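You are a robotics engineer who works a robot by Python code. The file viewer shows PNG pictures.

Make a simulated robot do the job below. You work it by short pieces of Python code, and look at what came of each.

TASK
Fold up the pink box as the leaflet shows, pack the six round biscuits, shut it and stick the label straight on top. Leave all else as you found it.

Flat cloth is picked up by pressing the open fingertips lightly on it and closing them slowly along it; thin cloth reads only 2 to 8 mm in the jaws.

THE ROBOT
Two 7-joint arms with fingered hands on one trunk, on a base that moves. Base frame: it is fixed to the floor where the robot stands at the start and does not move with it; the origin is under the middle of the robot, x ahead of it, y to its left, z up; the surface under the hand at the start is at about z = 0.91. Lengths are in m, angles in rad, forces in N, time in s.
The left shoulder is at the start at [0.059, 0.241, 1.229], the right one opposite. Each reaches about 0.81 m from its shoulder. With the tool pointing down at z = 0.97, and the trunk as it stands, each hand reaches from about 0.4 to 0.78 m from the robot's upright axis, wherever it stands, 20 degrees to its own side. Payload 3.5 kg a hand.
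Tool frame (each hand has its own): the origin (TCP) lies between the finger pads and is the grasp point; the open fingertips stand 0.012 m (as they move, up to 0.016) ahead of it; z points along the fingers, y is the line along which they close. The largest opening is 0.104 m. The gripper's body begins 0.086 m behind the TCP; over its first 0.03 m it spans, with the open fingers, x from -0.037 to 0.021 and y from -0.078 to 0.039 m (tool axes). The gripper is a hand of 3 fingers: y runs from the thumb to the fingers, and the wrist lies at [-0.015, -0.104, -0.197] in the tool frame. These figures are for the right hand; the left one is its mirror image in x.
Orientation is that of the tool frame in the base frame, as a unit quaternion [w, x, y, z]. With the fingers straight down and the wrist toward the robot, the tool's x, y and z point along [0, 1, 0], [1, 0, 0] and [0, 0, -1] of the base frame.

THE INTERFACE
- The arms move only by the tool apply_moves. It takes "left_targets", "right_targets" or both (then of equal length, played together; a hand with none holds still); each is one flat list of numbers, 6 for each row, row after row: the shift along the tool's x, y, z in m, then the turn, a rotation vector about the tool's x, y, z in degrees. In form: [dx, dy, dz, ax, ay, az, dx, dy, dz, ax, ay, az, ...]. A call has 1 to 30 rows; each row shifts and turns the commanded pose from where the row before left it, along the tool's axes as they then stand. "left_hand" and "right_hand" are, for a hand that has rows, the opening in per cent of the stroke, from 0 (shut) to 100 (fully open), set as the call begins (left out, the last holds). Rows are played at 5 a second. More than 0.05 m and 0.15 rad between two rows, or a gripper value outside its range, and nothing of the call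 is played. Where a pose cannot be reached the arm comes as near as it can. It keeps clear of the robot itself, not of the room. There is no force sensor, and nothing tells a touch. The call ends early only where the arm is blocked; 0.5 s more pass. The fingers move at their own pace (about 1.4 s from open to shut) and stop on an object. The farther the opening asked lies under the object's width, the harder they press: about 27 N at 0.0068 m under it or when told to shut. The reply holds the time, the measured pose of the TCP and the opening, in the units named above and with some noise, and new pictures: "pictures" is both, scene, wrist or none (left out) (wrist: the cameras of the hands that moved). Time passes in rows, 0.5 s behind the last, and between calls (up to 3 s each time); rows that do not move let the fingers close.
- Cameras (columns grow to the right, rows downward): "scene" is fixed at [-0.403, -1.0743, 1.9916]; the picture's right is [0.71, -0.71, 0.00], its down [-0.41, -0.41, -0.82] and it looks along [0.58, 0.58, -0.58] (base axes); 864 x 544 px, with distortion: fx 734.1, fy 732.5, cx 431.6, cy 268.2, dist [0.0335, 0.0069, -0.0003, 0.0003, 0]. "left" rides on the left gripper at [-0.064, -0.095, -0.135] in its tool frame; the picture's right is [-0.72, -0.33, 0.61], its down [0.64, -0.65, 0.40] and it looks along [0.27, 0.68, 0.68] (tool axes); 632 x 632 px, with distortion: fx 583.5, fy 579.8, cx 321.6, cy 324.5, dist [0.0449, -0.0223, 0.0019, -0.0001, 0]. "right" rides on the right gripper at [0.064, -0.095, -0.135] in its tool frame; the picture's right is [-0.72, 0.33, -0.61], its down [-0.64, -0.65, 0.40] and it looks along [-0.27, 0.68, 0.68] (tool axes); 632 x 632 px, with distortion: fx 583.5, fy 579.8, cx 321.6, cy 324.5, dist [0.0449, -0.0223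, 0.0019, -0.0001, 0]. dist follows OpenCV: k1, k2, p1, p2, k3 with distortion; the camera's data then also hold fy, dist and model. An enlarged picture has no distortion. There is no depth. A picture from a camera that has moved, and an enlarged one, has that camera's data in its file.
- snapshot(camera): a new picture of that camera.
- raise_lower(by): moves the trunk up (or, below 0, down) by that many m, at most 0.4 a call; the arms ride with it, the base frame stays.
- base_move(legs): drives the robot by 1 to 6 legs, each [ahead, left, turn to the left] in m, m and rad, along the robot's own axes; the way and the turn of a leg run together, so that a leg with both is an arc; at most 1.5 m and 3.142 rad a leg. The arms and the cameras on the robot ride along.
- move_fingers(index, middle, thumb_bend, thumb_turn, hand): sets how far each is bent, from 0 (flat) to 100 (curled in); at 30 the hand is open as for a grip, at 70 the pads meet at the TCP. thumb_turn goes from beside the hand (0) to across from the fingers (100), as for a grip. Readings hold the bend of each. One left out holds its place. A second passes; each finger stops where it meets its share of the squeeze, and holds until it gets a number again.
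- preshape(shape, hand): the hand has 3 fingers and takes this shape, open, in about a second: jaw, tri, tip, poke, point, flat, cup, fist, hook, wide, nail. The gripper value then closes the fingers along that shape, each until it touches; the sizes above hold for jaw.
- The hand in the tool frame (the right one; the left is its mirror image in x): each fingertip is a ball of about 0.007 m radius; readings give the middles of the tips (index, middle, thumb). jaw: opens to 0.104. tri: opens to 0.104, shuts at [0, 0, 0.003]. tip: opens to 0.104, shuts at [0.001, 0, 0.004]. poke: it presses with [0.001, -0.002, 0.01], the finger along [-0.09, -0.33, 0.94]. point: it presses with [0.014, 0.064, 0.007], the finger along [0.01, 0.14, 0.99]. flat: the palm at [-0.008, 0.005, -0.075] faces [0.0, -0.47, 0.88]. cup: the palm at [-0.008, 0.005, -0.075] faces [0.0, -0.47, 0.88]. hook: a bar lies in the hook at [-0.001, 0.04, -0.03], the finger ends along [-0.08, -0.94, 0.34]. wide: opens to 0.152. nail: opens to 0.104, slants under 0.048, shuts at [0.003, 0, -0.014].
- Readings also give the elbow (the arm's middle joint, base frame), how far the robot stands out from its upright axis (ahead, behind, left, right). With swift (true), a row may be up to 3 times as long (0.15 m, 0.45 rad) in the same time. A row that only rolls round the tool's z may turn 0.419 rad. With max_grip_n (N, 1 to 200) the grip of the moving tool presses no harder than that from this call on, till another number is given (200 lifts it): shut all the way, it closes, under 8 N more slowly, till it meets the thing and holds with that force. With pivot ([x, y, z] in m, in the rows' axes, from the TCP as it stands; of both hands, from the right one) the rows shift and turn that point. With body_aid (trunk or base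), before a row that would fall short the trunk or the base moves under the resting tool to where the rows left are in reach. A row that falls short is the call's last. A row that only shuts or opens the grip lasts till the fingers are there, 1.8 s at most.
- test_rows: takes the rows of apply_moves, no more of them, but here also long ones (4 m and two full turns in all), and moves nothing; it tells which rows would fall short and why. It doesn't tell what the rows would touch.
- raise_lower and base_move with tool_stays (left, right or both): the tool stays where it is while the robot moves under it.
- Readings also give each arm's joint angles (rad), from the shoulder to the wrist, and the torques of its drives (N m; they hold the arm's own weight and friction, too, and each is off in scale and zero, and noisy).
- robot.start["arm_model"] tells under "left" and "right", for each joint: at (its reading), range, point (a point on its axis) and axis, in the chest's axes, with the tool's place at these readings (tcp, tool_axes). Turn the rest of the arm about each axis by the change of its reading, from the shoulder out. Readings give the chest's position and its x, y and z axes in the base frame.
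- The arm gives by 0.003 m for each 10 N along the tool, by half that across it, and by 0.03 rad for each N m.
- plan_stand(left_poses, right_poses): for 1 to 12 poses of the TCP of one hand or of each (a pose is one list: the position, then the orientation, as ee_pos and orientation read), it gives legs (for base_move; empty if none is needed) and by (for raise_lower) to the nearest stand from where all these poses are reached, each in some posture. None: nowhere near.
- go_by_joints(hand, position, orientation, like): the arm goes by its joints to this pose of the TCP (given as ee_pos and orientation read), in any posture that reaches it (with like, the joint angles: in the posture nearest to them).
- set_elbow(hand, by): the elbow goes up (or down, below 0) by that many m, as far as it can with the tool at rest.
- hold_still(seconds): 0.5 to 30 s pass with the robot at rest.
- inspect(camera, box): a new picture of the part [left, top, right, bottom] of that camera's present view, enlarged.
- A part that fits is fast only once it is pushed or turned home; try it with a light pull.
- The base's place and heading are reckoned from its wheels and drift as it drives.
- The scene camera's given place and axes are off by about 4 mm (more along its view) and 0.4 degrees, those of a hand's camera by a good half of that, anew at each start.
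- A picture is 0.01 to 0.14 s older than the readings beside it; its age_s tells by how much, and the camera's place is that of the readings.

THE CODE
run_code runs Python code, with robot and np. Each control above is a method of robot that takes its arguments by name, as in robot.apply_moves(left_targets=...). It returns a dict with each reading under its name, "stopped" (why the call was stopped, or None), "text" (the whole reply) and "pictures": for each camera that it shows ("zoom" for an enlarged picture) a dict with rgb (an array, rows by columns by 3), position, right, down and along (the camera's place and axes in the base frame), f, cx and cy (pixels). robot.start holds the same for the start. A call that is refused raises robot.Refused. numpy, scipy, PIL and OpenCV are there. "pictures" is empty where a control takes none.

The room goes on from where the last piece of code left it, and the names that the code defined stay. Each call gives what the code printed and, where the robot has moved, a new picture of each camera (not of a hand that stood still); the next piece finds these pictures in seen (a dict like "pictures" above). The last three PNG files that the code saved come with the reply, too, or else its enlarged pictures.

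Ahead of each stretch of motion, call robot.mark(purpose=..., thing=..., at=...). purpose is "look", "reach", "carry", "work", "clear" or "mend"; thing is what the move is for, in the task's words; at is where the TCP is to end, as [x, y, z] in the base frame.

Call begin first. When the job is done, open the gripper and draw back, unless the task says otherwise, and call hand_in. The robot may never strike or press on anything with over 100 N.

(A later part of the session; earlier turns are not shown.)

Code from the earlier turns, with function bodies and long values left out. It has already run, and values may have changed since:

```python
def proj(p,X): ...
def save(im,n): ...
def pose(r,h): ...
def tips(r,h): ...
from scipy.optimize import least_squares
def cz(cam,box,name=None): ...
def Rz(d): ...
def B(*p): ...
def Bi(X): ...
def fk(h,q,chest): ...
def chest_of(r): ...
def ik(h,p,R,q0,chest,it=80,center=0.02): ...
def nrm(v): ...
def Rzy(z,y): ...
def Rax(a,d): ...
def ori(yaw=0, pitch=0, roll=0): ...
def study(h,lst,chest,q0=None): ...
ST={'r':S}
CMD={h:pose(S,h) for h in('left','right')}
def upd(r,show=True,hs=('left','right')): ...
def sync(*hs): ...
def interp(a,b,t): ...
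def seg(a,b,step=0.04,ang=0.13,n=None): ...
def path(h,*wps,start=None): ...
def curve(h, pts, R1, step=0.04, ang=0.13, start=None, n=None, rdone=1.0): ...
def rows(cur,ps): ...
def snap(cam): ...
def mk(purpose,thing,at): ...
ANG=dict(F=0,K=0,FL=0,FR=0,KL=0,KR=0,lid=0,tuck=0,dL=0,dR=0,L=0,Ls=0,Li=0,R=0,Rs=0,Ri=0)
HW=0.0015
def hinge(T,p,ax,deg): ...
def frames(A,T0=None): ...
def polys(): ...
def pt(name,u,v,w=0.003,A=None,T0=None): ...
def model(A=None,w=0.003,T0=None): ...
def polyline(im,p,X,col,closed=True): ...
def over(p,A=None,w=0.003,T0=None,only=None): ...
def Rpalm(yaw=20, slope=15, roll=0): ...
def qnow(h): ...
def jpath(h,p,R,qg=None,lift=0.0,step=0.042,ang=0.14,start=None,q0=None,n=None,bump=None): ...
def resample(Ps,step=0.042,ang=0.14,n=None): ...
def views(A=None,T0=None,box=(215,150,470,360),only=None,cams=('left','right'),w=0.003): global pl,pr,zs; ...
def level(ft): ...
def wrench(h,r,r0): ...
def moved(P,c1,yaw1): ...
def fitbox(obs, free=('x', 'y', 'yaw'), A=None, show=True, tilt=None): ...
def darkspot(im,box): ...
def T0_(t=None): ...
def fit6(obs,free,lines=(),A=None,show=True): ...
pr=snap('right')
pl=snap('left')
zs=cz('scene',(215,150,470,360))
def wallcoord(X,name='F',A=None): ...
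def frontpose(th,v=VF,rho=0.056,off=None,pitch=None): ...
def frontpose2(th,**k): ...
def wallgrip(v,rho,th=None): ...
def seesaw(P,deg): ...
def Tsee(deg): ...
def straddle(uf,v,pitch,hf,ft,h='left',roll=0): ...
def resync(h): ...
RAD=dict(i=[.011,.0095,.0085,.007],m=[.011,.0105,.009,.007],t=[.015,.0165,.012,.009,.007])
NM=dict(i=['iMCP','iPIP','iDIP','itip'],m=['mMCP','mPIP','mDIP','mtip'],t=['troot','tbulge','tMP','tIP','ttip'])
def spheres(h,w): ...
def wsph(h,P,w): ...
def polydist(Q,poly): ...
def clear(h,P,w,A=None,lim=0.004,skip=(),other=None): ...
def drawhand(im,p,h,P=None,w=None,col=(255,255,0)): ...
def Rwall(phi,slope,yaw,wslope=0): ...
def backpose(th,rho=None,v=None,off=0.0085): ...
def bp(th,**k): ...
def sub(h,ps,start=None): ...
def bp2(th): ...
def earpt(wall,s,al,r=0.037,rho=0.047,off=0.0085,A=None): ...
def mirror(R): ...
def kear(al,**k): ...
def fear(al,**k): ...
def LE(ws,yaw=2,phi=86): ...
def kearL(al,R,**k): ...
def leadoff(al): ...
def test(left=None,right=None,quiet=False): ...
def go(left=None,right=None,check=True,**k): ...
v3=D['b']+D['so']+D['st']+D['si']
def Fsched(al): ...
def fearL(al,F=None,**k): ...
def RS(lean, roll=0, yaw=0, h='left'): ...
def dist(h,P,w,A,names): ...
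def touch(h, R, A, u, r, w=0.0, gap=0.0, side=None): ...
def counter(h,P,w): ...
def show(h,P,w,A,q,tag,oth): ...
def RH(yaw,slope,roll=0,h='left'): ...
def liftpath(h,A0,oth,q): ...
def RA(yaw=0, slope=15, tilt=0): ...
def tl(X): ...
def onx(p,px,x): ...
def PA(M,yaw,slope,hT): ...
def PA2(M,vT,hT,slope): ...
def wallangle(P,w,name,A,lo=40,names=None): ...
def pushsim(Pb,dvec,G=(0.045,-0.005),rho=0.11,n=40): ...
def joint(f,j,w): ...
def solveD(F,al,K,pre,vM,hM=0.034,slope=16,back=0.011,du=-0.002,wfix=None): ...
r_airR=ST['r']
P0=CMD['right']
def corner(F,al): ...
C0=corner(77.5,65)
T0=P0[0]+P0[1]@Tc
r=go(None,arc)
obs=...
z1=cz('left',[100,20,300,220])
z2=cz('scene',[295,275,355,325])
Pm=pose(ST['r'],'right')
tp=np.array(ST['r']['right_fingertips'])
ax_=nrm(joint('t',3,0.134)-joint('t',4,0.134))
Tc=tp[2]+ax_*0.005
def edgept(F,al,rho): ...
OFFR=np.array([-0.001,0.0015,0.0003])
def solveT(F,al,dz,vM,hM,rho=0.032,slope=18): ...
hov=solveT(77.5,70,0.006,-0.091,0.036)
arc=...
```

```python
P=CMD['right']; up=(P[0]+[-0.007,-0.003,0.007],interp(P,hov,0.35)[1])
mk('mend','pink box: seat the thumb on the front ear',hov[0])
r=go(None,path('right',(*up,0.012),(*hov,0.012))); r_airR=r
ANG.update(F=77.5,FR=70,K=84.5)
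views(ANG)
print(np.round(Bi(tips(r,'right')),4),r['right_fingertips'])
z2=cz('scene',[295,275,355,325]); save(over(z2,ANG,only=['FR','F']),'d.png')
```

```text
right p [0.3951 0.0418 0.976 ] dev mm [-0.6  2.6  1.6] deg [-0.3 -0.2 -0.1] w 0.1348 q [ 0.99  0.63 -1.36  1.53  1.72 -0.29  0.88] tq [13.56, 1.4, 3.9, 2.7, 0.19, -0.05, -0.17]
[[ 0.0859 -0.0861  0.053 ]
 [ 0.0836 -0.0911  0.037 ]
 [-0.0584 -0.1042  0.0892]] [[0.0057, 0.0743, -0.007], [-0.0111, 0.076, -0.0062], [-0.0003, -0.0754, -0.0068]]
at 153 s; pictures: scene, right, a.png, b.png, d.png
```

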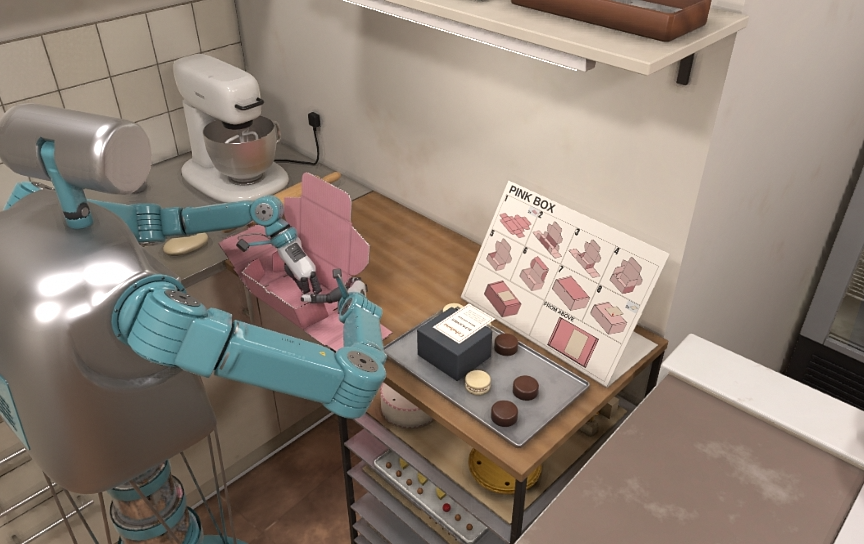

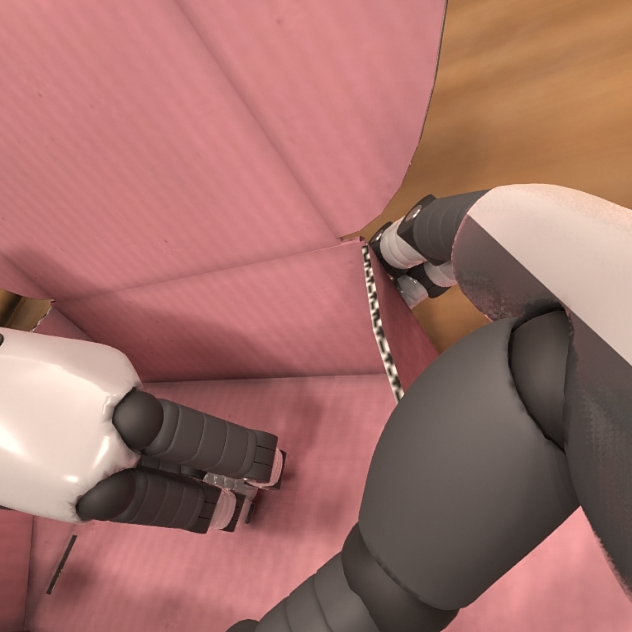

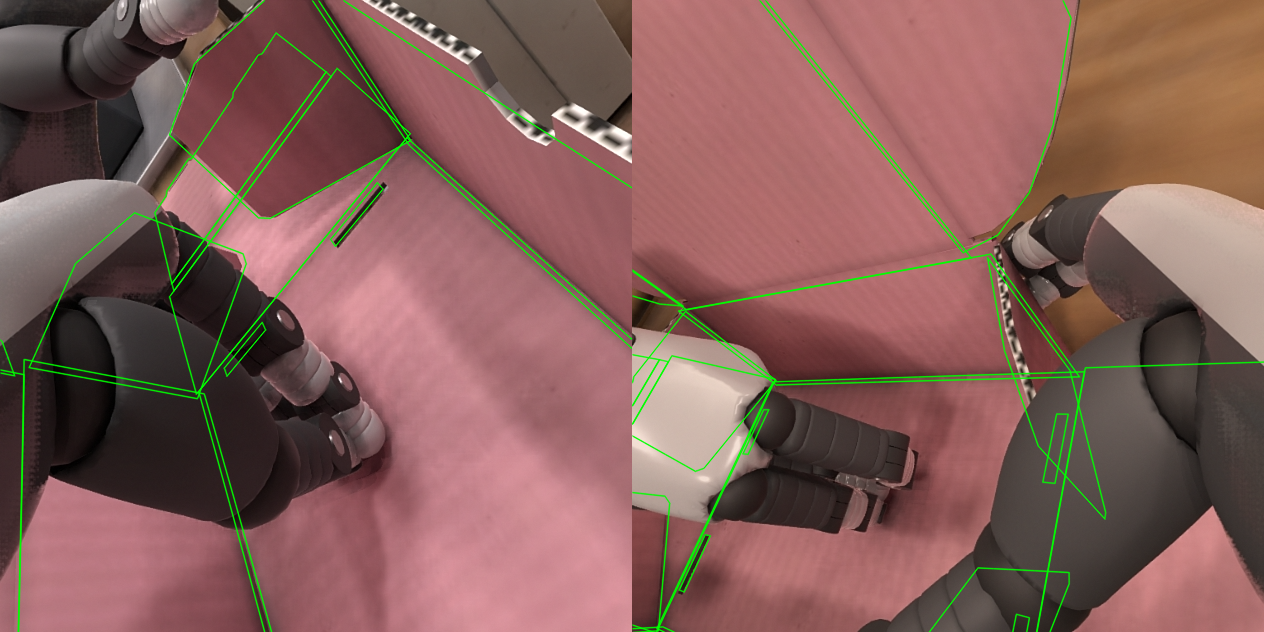

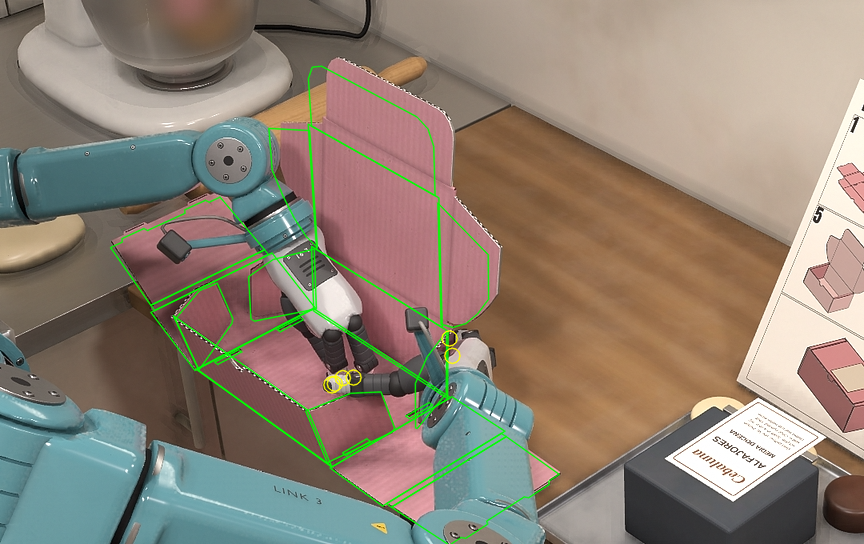

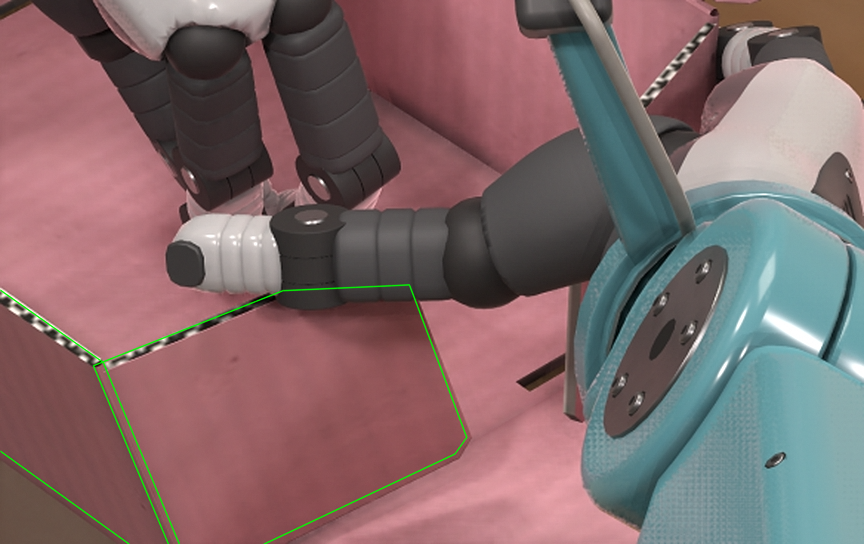

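```python
for X in [(-0.0567,-0.1062,0.0901),(-0.0586,-0.1055,0.0867),(-0.037,-0.089,0.0781),(-0.0584,-0.1042,0.0892)]:
    print(X,np.round(proj(pl,B(*X))))
views(ANG)
z2=cz('scene',[295,275,355,325]); save(drawhand(over(z2,ANG,only=['FR','F']),z2,'right',w=0.134),'d.png')
```

```text
(-0.0567, -0.1062, 0.0901) [[178.   2.]]
(-0.0586, -0.1055, 0.0867) [[193.   5.]]
(-0.037, -0.089, 0.0781) [[189. 109.]]
(-0.0584, -0.1042, 0.0892) [[185.   1.]]
at 153 s; pictures: a.png, b.png, d.png
```

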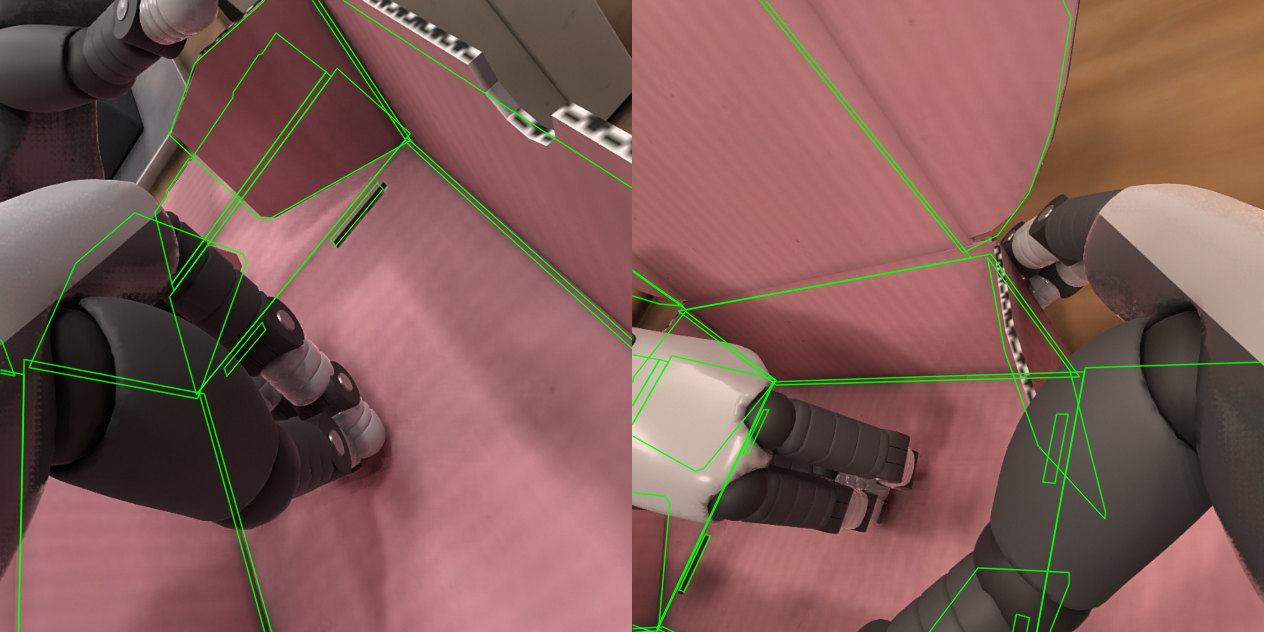

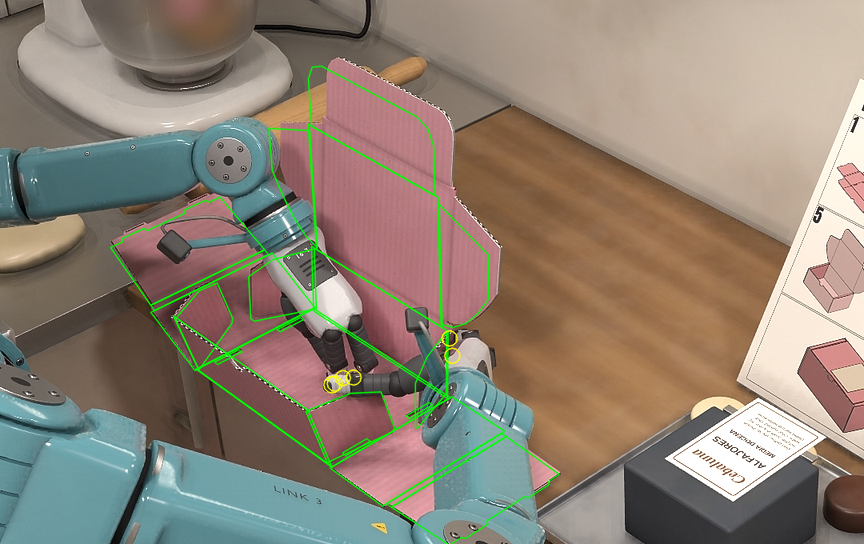

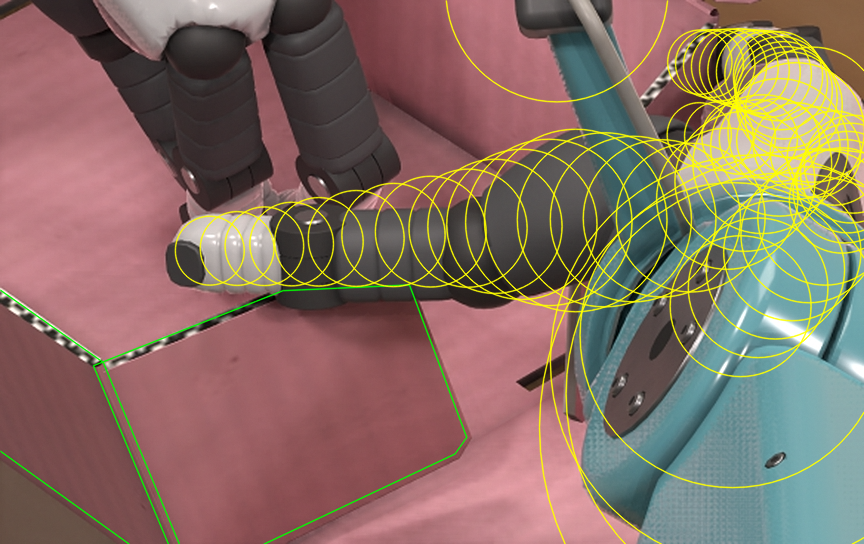

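```python
arc2=[(P[0]+[0,-0.002,-0.0003],P[1]) for P in arc]
mk('work','pink box: front wall upright',arc2[-1][0])
r=go(None,[interp(CMD['right'],arc2[0],0.6),arc2[0],arc2[0]]+arc2[1:])
print(r['right_fingertips'],wrench('right',r,r_airR),np.round(Bi(tips(r,'right')),4))
ANG.update(F=91,FR=90,K=67)
views(ANG)
z2=cz('scene',[295,275,355,325]); save(over(z2,ANG,only=['FR','F']),'d.png')
```

```text
right p [0.4169 0.0473 0.9681] dev mm [0.1 2.  2.4] deg [-0.   0.3 -0.2] w 0.1345 q [ 0.93  0.57 -1.31  1.44  1.74 -0.24  0.76] tq [13.82, 2.57, 3.08, 1.81, -0.44, 0.19, -0.53]
[[0.0062, 0.0726, -0.0068], [-0.0109, 0.0727, -0.006], [0.0007, -0.0739, -0.0072]] [ 4.561   1.6404 -4.3604] [[ 0.107  -0.0839  0.051 ]
 [ 0.1039 -0.0887  0.0349]
 [-0.0369 -0.0956  0.0768]]
at 155 s; pictures: scene, right, a.png, b.png, d.png
```

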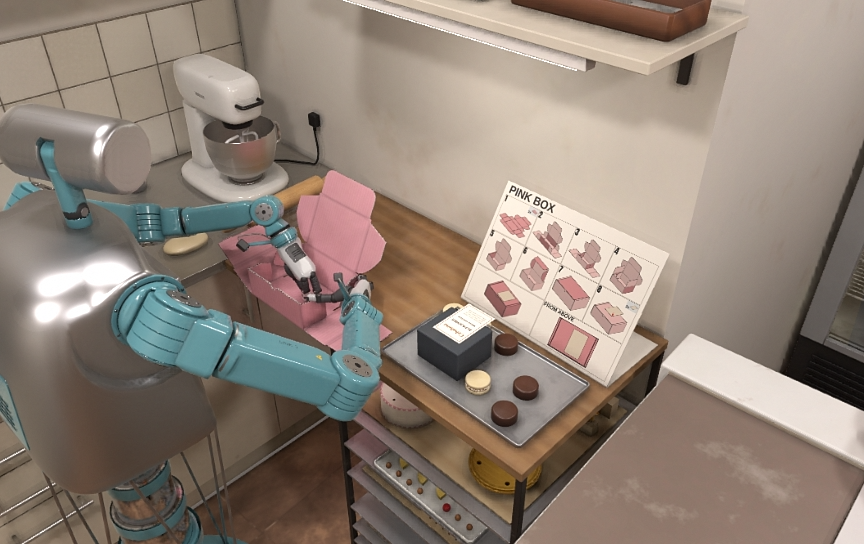

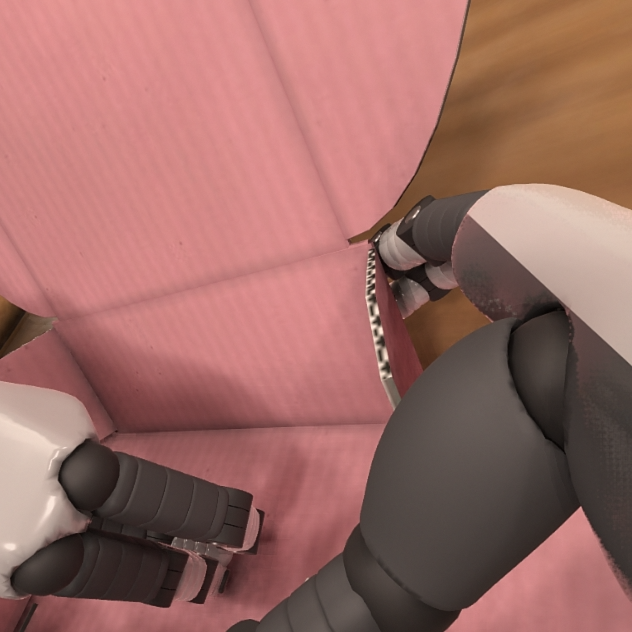

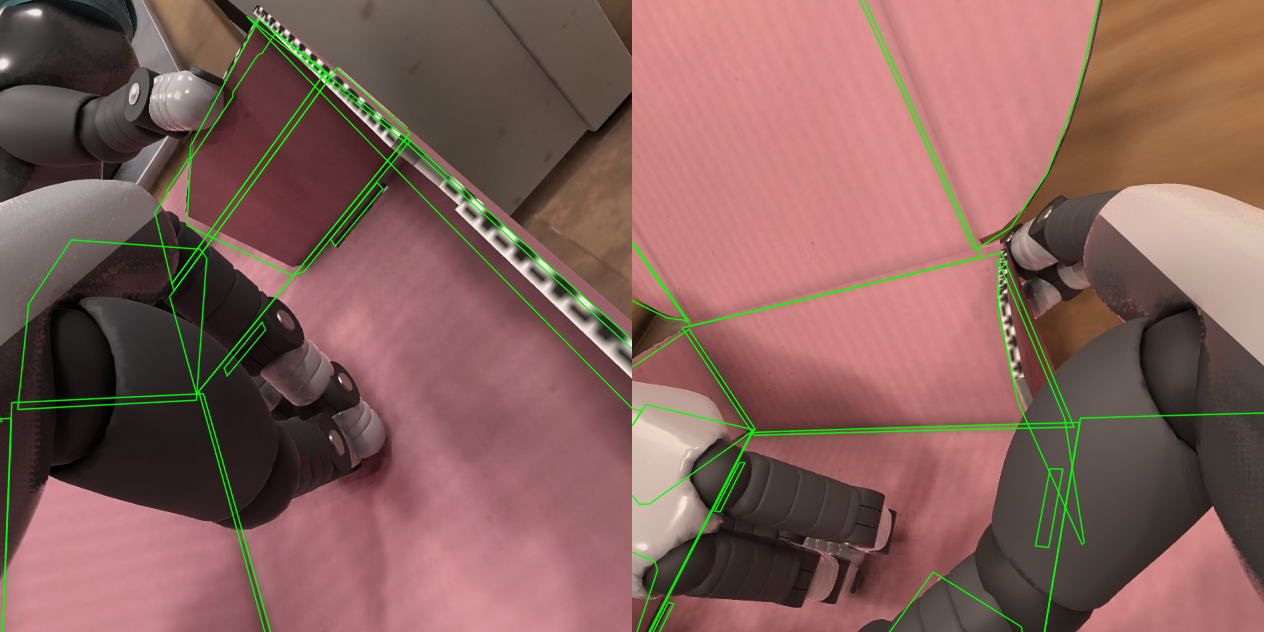

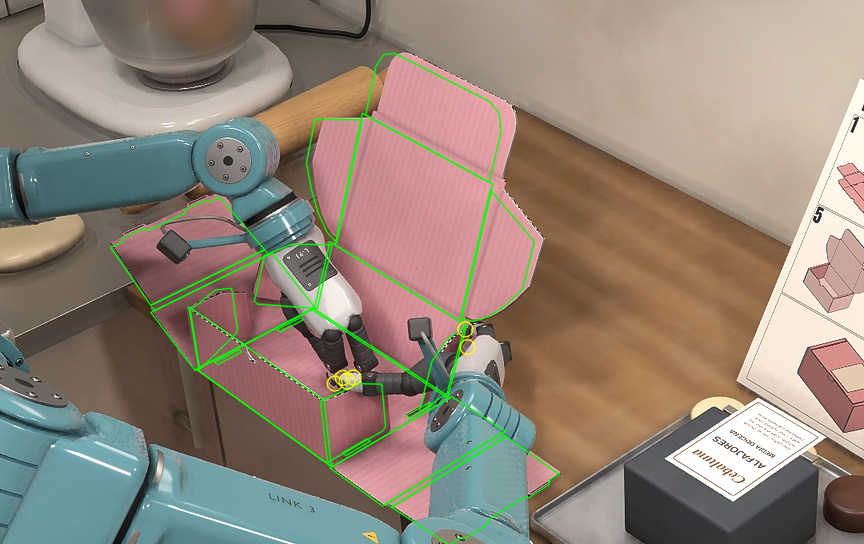

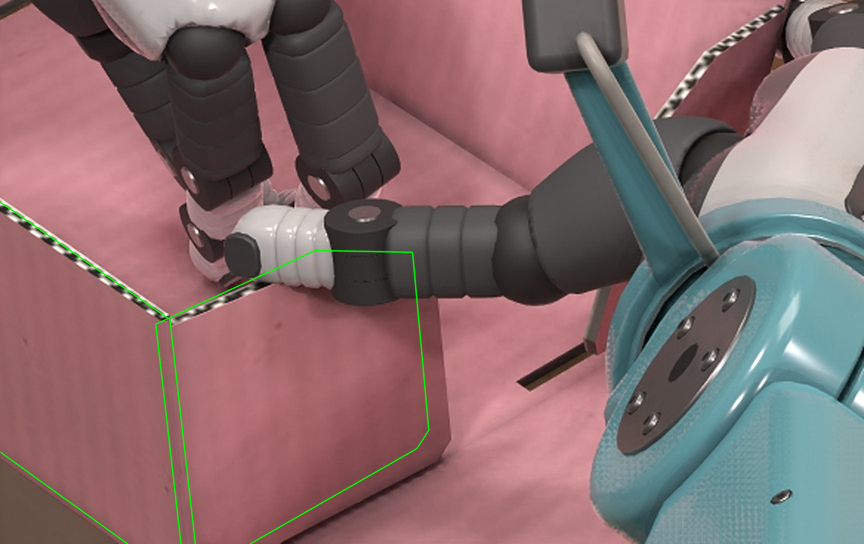

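```python
def spheres(h,w):
    out=[]; ws=dict(zip('imt',w if isinstance(w,(tuple,list)) else (w,w,w)))
    for f in 'imt':
        J=np.array([joint(f,j,ws[f]) for j in range(len(RAD[f]))])
        for j in range(len(J)-1):
            for s_ in(0,.25,.5,.75): out.append((NM[f][j+(s_>0.4)],J[j]+(J[j+1]-J[j])*s_,RAD[f][j]+(RAD[f][j+1]-RAD[f][j])*s_))
        out.append((NM[f][-1],J[-1],RAD[f][-1]))
    for s_ in np.linspace(0,1,6):
        for x in(-0.013,0.009): out.append(('palm',np.array([x,0.025-0.065*s_,-0.085-0.035*s_]),0.014))
    a=np.array([0,0.602,0.7985]); wr=np.array([-0.015,-0.104,-0.197])
    for d,r_,n in((0.085,0.03,'flange'),(0.06,0.04,'flange'),(0.03,0.042,'flange'),(0,0.052,'wrist')): out.append((n,wr+a*d,r_))
    out.append(('cam',np.array([0.066,-0.102,-0.142]),0.021))
    C_=np.array([o[1] for o in out]); C_[:,0]*=(1 if h=='right' else -1)
    return [o[0] for o in out],C_,np.array([o[2] for o in out])
Pm=pose(ST['r'],'right')
print('now',wallangle(Pm,0.134,'K',ANG,45,['K','lid','dR']))
for b in (30,33,36,38,40,42,44):
    w=0.104-(b-30)*0.00257
    Ki=wallangle(Pm,(w,0.134,0.134),'K',ANG,45,['K','lid','dR']); Km=wallangle(Pm,(0.15,w,0.134),'K',ANG,45,['K','lid','dR'])
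    print(b,Ki,dist('right',Pm,(w,0.134,0.134),dict(ANG,K=Ki),['K','lid','dR'])[1:],Km,np.round(Bi(Pm[0]+Pm[1]@joint('i',3,w)),3),np.round(Bi(Pm[0]+Pm[1]@joint('m',3,w)),3))
print(clear('left',CMD['left'],0,dict(ANG,K=91),0.03,skip=('base',)))
```

```text
now 66.5
30 85.0 ('K', 'iDIP') 70.0 [ 0.091 -0.076  0.051] [ 0.089 -0.08   0.035]
33 85.5 ('K', 'iDIP') 76.0 [ 0.088 -0.076  0.052] [ 0.085 -0.081  0.035]
36 86.0 ('K', 'iDIP') 82.0 [ 0.084 -0.076  0.052] [ 0.082 -0.081  0.036]
38 86.5 ('K', 'iDIP') 86.0 [ 0.082 -0.076  0.053] [ 0.079 -0.081  0.037]
40 87.0 ('K', 'itip') 90.0 [ 0.079 -0.076  0.053] [ 0.077 -0.081  0.037]
42 90.0 ('K', 'itip') 94.0 [ 0.077 -0.076  0.054] [ 0.074 -0.082  0.038]
44 92.5 ('K', 'itip') 98.0 [ 0.074 -0.076  0.054] [ 0.072 -0.082  0.039]
lid/wrist 7; tuck/wrist 7; dL/wrist 8; table/itip -1
at 155 s; pictures: none, as the robot has not moved
```

```python
mk('work','pink box: back wall upright',CMD['right'][0])
r=robot.move_fingers(index=41,middle=39.5,hand='right'); upd(r)
print(r['right_fingertips'],r['right_bend'],wrench('right',r,r_airR),np.round(Bi(tips(r,'right')),4))
ANG.update(K=89,lid=1)
views(ANG)
```

```text
left p [0.3896 0.1113 0.9244] dev mm [-1.7 -0.   4.2] deg [-0.1  0.1 -0. ] w 0.0002 q [ 0.92  0.43 -0.95  1.42  1.32 -1.19 -0.96] tq [9.44, 1.42, 1.97, 1.49, -0.48, 0.09, -0.03]
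right p [0.4188 0.0453 0.9669] dev mm [2.  0.  1.2] deg [-0.1  0.2 -0.3] w 0.1192 q [ 0.94  0.57 -1.31  1.44  1.74 -0.23  0.76] tq [12.77, 1.22, 2.47, 2.62, -0.33, -0.18, -0.5]
[[0.0076, 0.0585, -0.0005], [-0.0107, 0.053, 0.0028], [-0.0001, -0.0749, -0.008]] [33.0, 35.0, 0.0, 100.0] [ 2.8051  3.3244 -4.5248] [[ 0.0945 -0.0805  0.0521]
 [ 0.0855 -0.0838  0.0353]
 [-0.036  -0.0985  0.0753]]
at 156 s; pictures: scene, right, a.png, b.png
```

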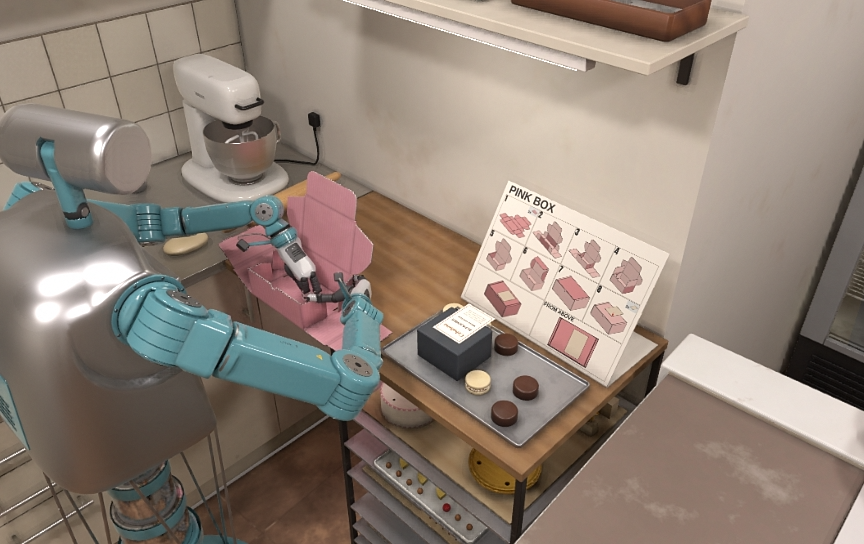

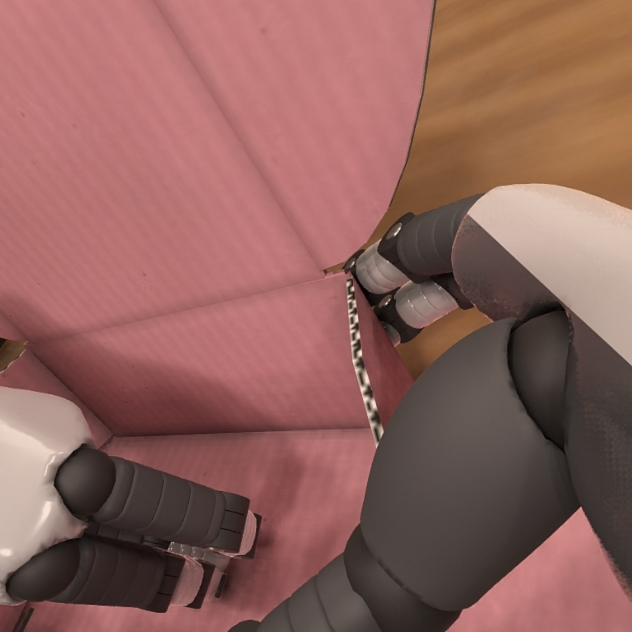

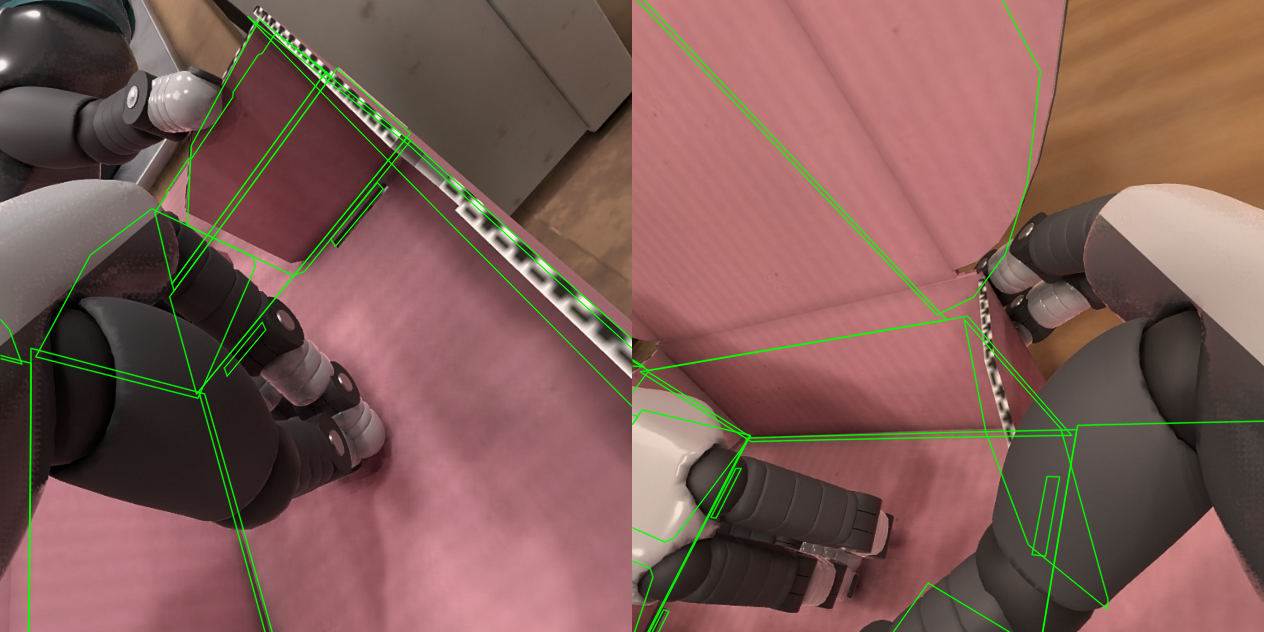

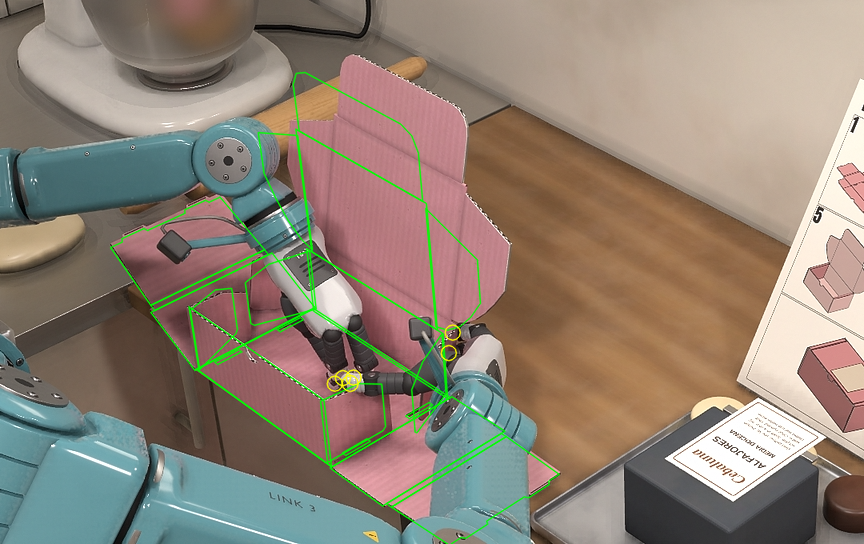

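```python
r=robot.hold_still(seconds=0.8); upd(r,hs=('right',))
print(r['right_fingertips'],r['right_bend'],wrench('right',r,r_airR),np.round(Bi(tips(r,'right')),4))
views(ANG)
```

```text
right p [0.4189 0.0453 0.967 ] dev mm [2.1 0.  1.3] deg [-0.2  0.2 -0.3] w 0.1172 q [ 0.94  0.57 -1.31  1.44  1.74 -0.23  0.77] tq [12.59, 1.44, 2.47, 2.56, -0.25, -0.2, -0.61]
[[0.0074, 0.0579, -0.0002], [-0.0112, 0.0521, 0.0035], [0.0006, -0.0748, -0.0069]] [34.0, 35.0, 0.0, 100.0] [ 2.2701  2.6323 -4.2108] [[ 0.094  -0.0804  0.0521]
 [ 0.0846 -0.0834  0.035 ]
 [-0.0359 -0.0972  0.0756]]
at 157 s; pictures: scene, a.png, b.png
```

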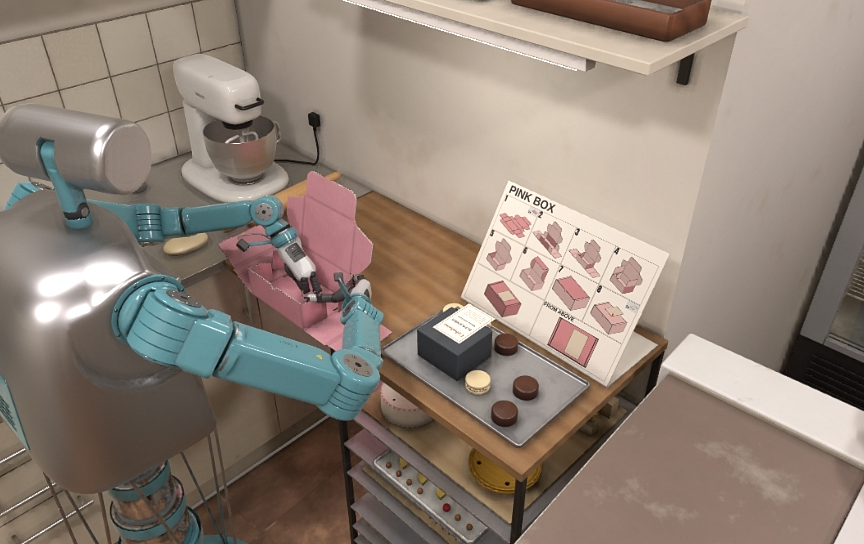

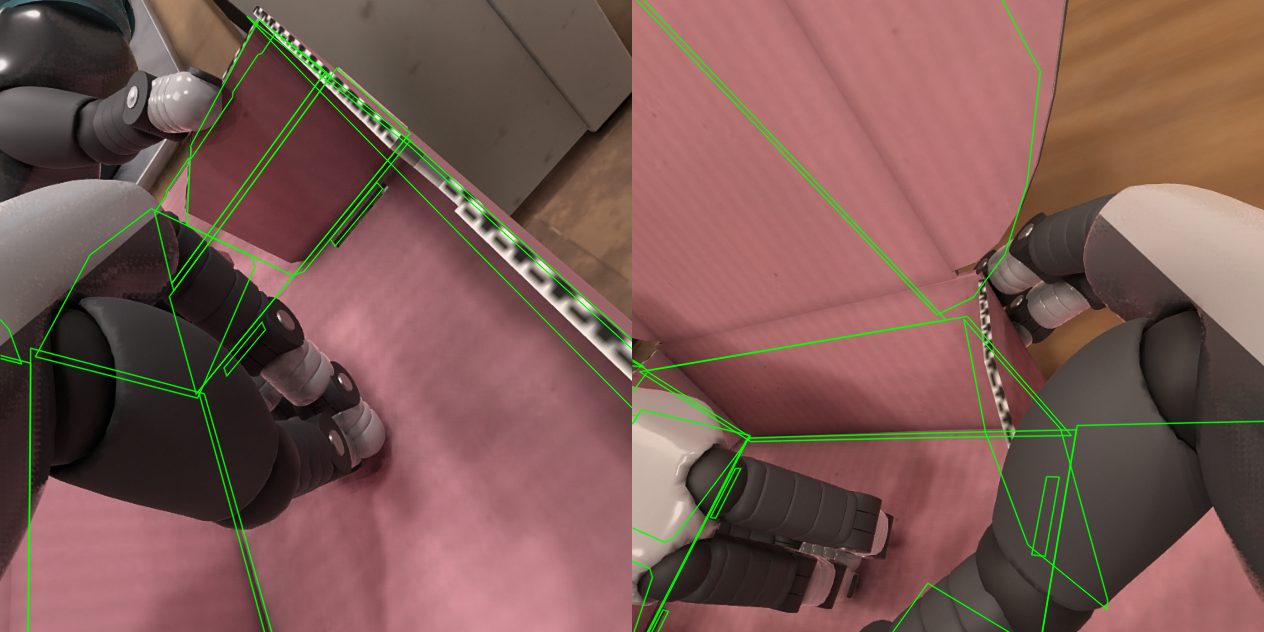

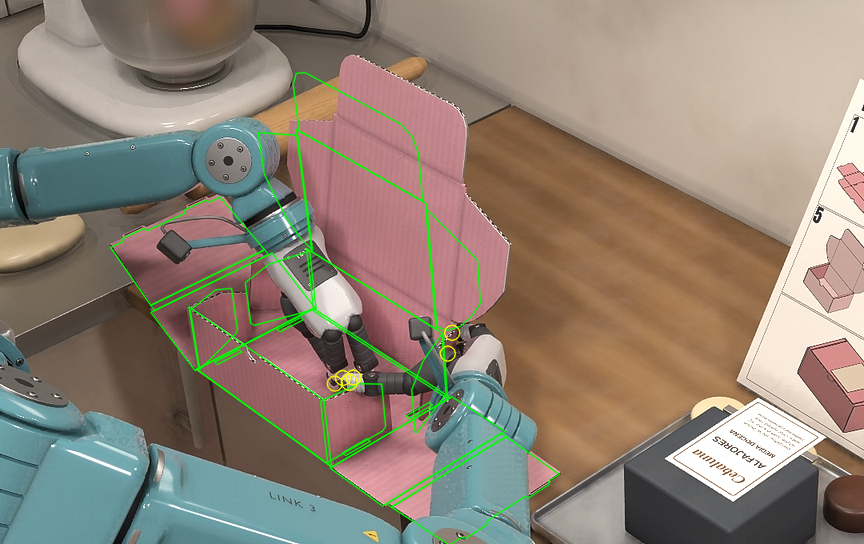

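```python
obs=[(zs,'dR',(.247,-.1555,.003),(510,241)),(pr,'K',(.1415,-.1,.003),(346,272)),(zs,'dL',(.247,.1555,.003),(291,120)),(pr,'KR',(.1365,-.1395,.0015),(358,366))]
ANG.update(fit6(obs,['K','lid','KR']))
Pm=pose(ST['r'],'right')
for K in (ANG['K'],82,86,90):
    A=dict(ANG,K=K); n,X,r_=wsph('right',Pm,(0.1,0.09,0.134)); T=frames(A); Xb=Bi(X); out=[]
    for k in ('KR','dR'):
        d=polydist((Xb-T[k][1])@T[k][0],polys()[k])-r_
        for f in ('t','p'):
            sel=[i for i in range(len(n)) if n[i][0]==f]; i=min(sel,key=lambda i:d[i]); out.append('%s/%s %.0f'%(k,n[i],d[i]*1000))
    print(round(K),out)
z1=cz('right',[280,190,500,470]); z2=cz('scene',[315,270,385,325]); z3=cz('scene',[235,230,315,300])
save(z1['rgb'],'c.png'); save(z2['rgb'],'d.png'); save(over(z3,ANG,only=['KL','FL','L']),'e.png')
```

```text
c [0.3824 0.1314 0.9097] yaw 0.23 {'pit': 0.0, 'rol': 0.0} {'K': 76.2, 'lid': 1.5, 'KR': 66.5} res mm [4.  2.6 1.4 0.5]
76 ['KR/tMP 14', 'KR/palm 38', 'dR/tbulge 63', 'dR/palm 22']
82 ['KR/tMP 14', 'KR/palm 42', 'dR/tbulge 54', 'dR/palm 18']
86 ['KR/tMP 15', 'KR/palm 44', 'dR/tbulge 48', 'dR/palm 17']
90 ['KR/tMP 17', 'KR/palm 46', 'dR/tbulge 42', 'dR/palm 18']
at 157 s; pictures: c.png, d.png, e.png
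```

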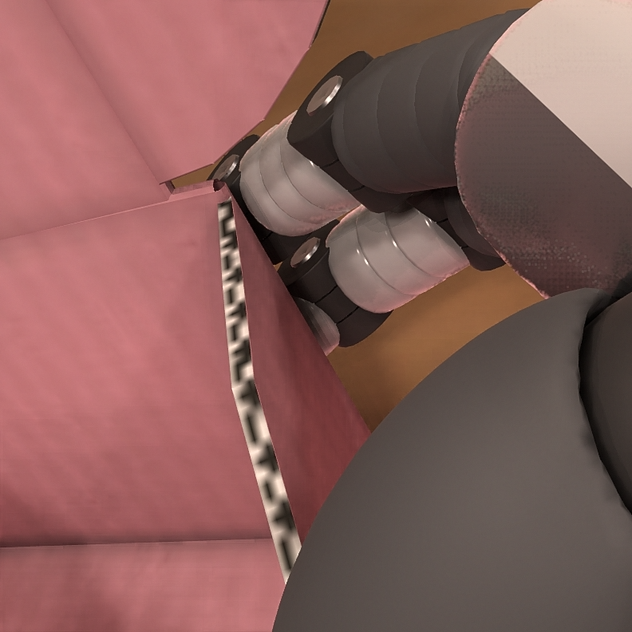

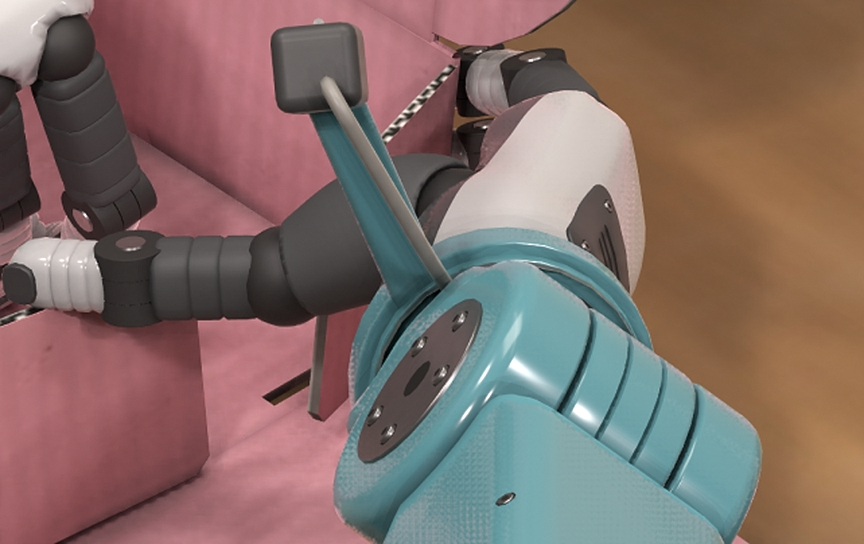

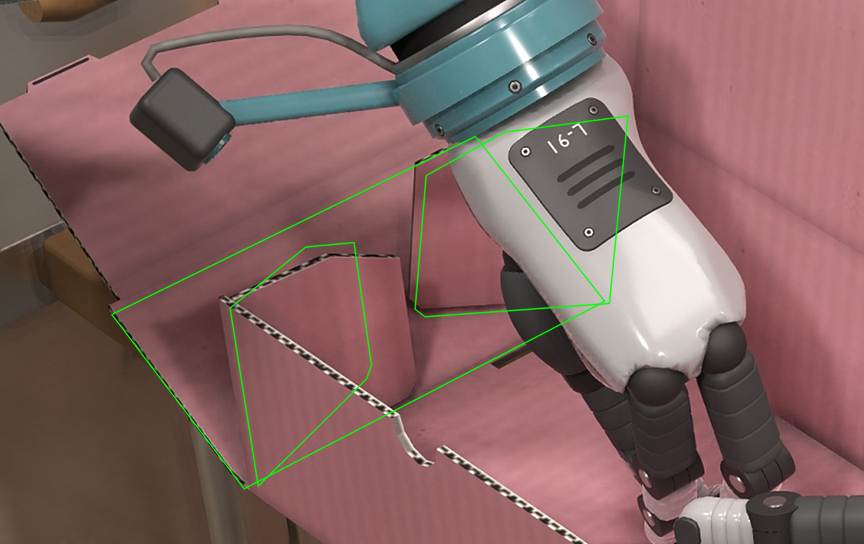

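```python
ANG['FL']=88
mk('work','pink box: back wall upright',CMD['right'][0])
r=robot.move_fingers(index=24,middle=41,hand='right'); upd(r,hs=('right',))
print(r['right_fingertips'],r['right_bend'],wrench('right',r,r_airR),np.round(Bi(tips(r,'right')),4))
ANG.update(K=89,lid=1.5,KL=85)
views(ANG)
```

```text
right p [0.419  0.0449 0.9668] dev mm [ 2.2 -0.4  1.1] deg [-0.1  0.1 -0.4] w 0.1194 q [ 0.94  0.57 -1.31  1.44  1.74 -0.23  0.77] tq [12.78, 0.44, 2.02, 2.86, -0.21, -0.4, -0.63]
[[0.006, 0.0587, 0.001], [-0.0109, 0.0481, 0.0039], [-0.0017, -0.0759, -0.0084]] [32.0, 38.0, 0.0, 100.0] [ 1.804   4.1334 -4.6165] [[ 0.0945 -0.0801  0.0502]
 [ 0.0808 -0.0836  0.0358]
 [-0.0371 -0.0997  0.0739]]
at 158 s; pictures: scene, a.png, b.png
```

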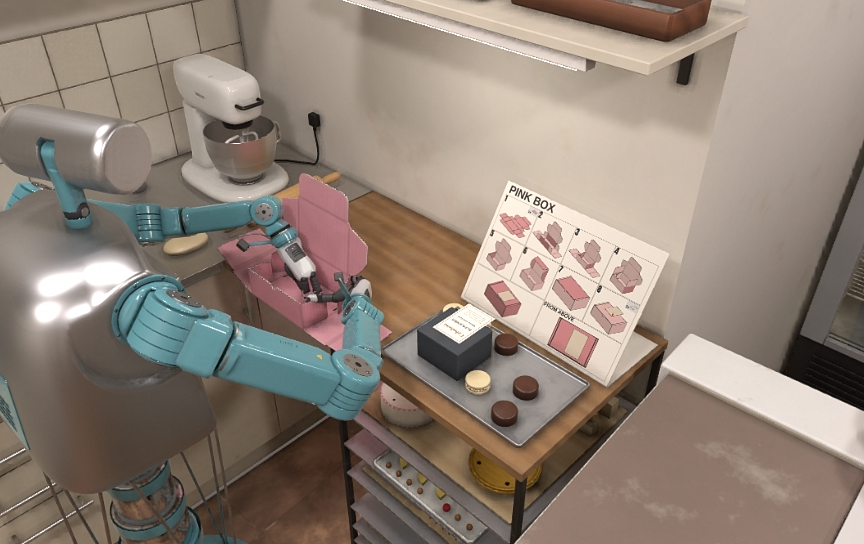

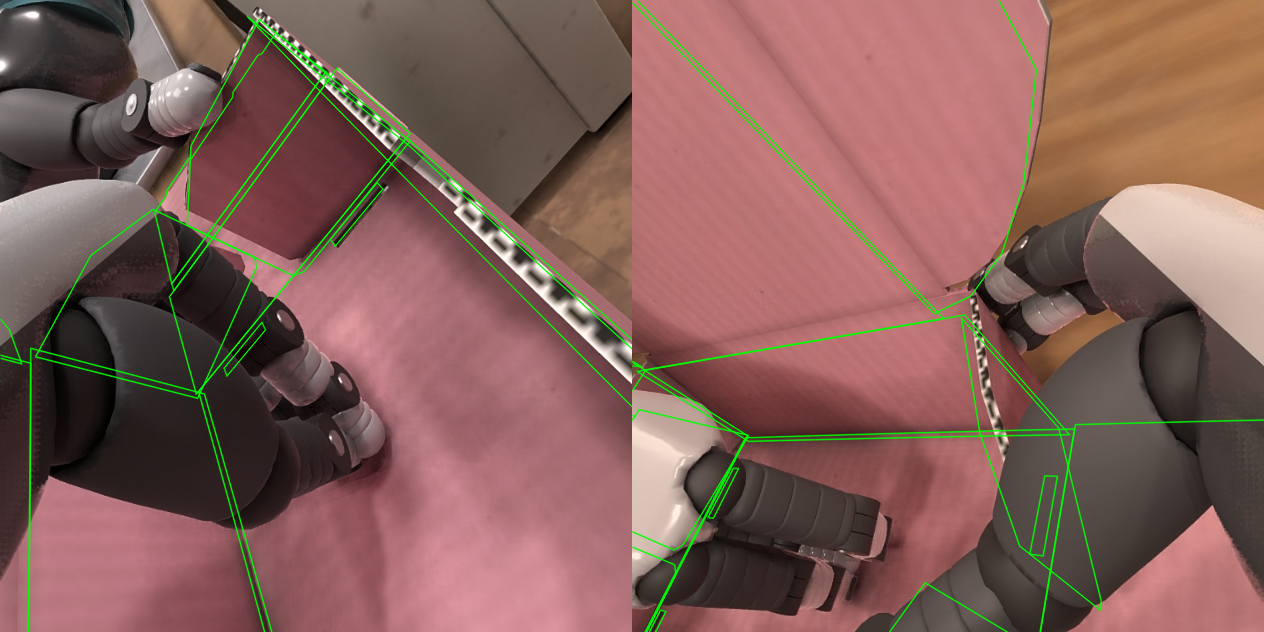

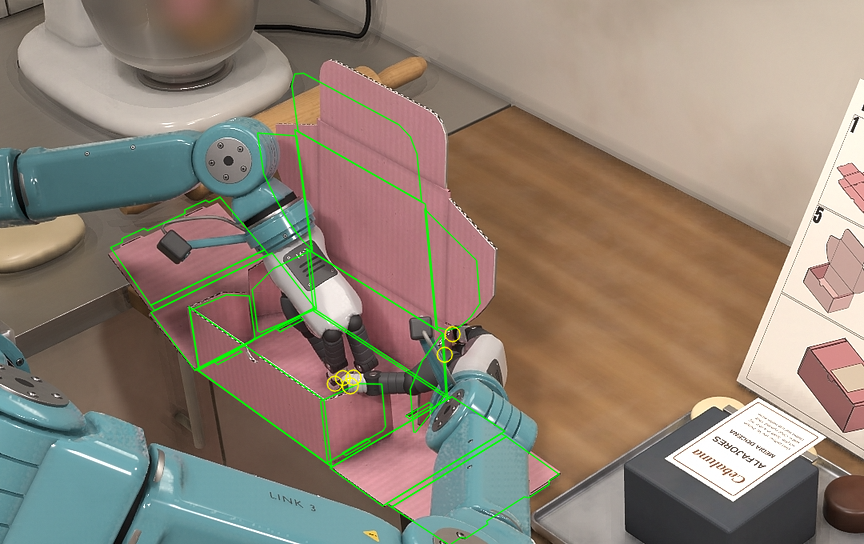

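```python
print(r['text'])
z1=cz('right',[280,190,500,470]); z2=cz('scene',[295,270,385,330])
save(z1['rgb'],'c.png'); save(z2['rgb'],'d.png')
```

```text
clock: 157.6
left_ee_pos: [0.3896, 0.1113, 0.9244]
left_orientation: [0.002, 0.998, -0.013, 0.069]
left_grip_width: 0.0002
left_shape: jaw
left_bend: [72.0, 71.0, 72.0, 100.0]
left_fingertips: [[-0.0059, -0.0015, 0.0025], [0.0115, 0.0038, 0.0043], [0.0032, -0.0007, 0.0015]]
left_joint angles: [0.925, 0.433, -0.946, 1.424, 1.321, -1.187, -0.965]
left_joint torques: [9.89, 1.35, 2.1, 1.84, -0.55, 0.11, -0.07]
left_elbow: [0.1576, 0.3878, 1.1061]
right_ee_pos: [0.419, 0.0449, 0.9668]
right_orientation: [-0.482, 0.596, 0.548, 0.335]
right_grip_width: 0.1194
right_shape: fingers
right_bend: [32.0, 38.0, 0.0, 100.0]
right_fingertips: [[0.006, 0.0587, 0.001], [-0.0109, 0.0481, 0.0039], [-0.0017, -0.0759, -0.0084]]
right_joint angles: [0.937, 0.571, -1.307, 1.442, 1.737, -0.234, 0.766]
right_joint torques: [12.78, 0.44, 2.02, 2.86, -0.21, -0.4, -0.63]
right_elbow: [0.1427, -0.3404, 1.1086]
trunk travel left (down, up): [-0.375, 0.379]
robot x, y, heading: [-0.1154, 0.0441, 0.001]
stands out: [0.606, 0.24, 0.423, 0.453]
chest position: [-0.0845, 0.0408, 1.2812]
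chest axes: [[0.9972, 0.001, -0.0747], [-0.001, 1.0, 0.0001], [0.0747, 0.0, 0.9972]]
at 158 s; pictures: c.png, d.png
```

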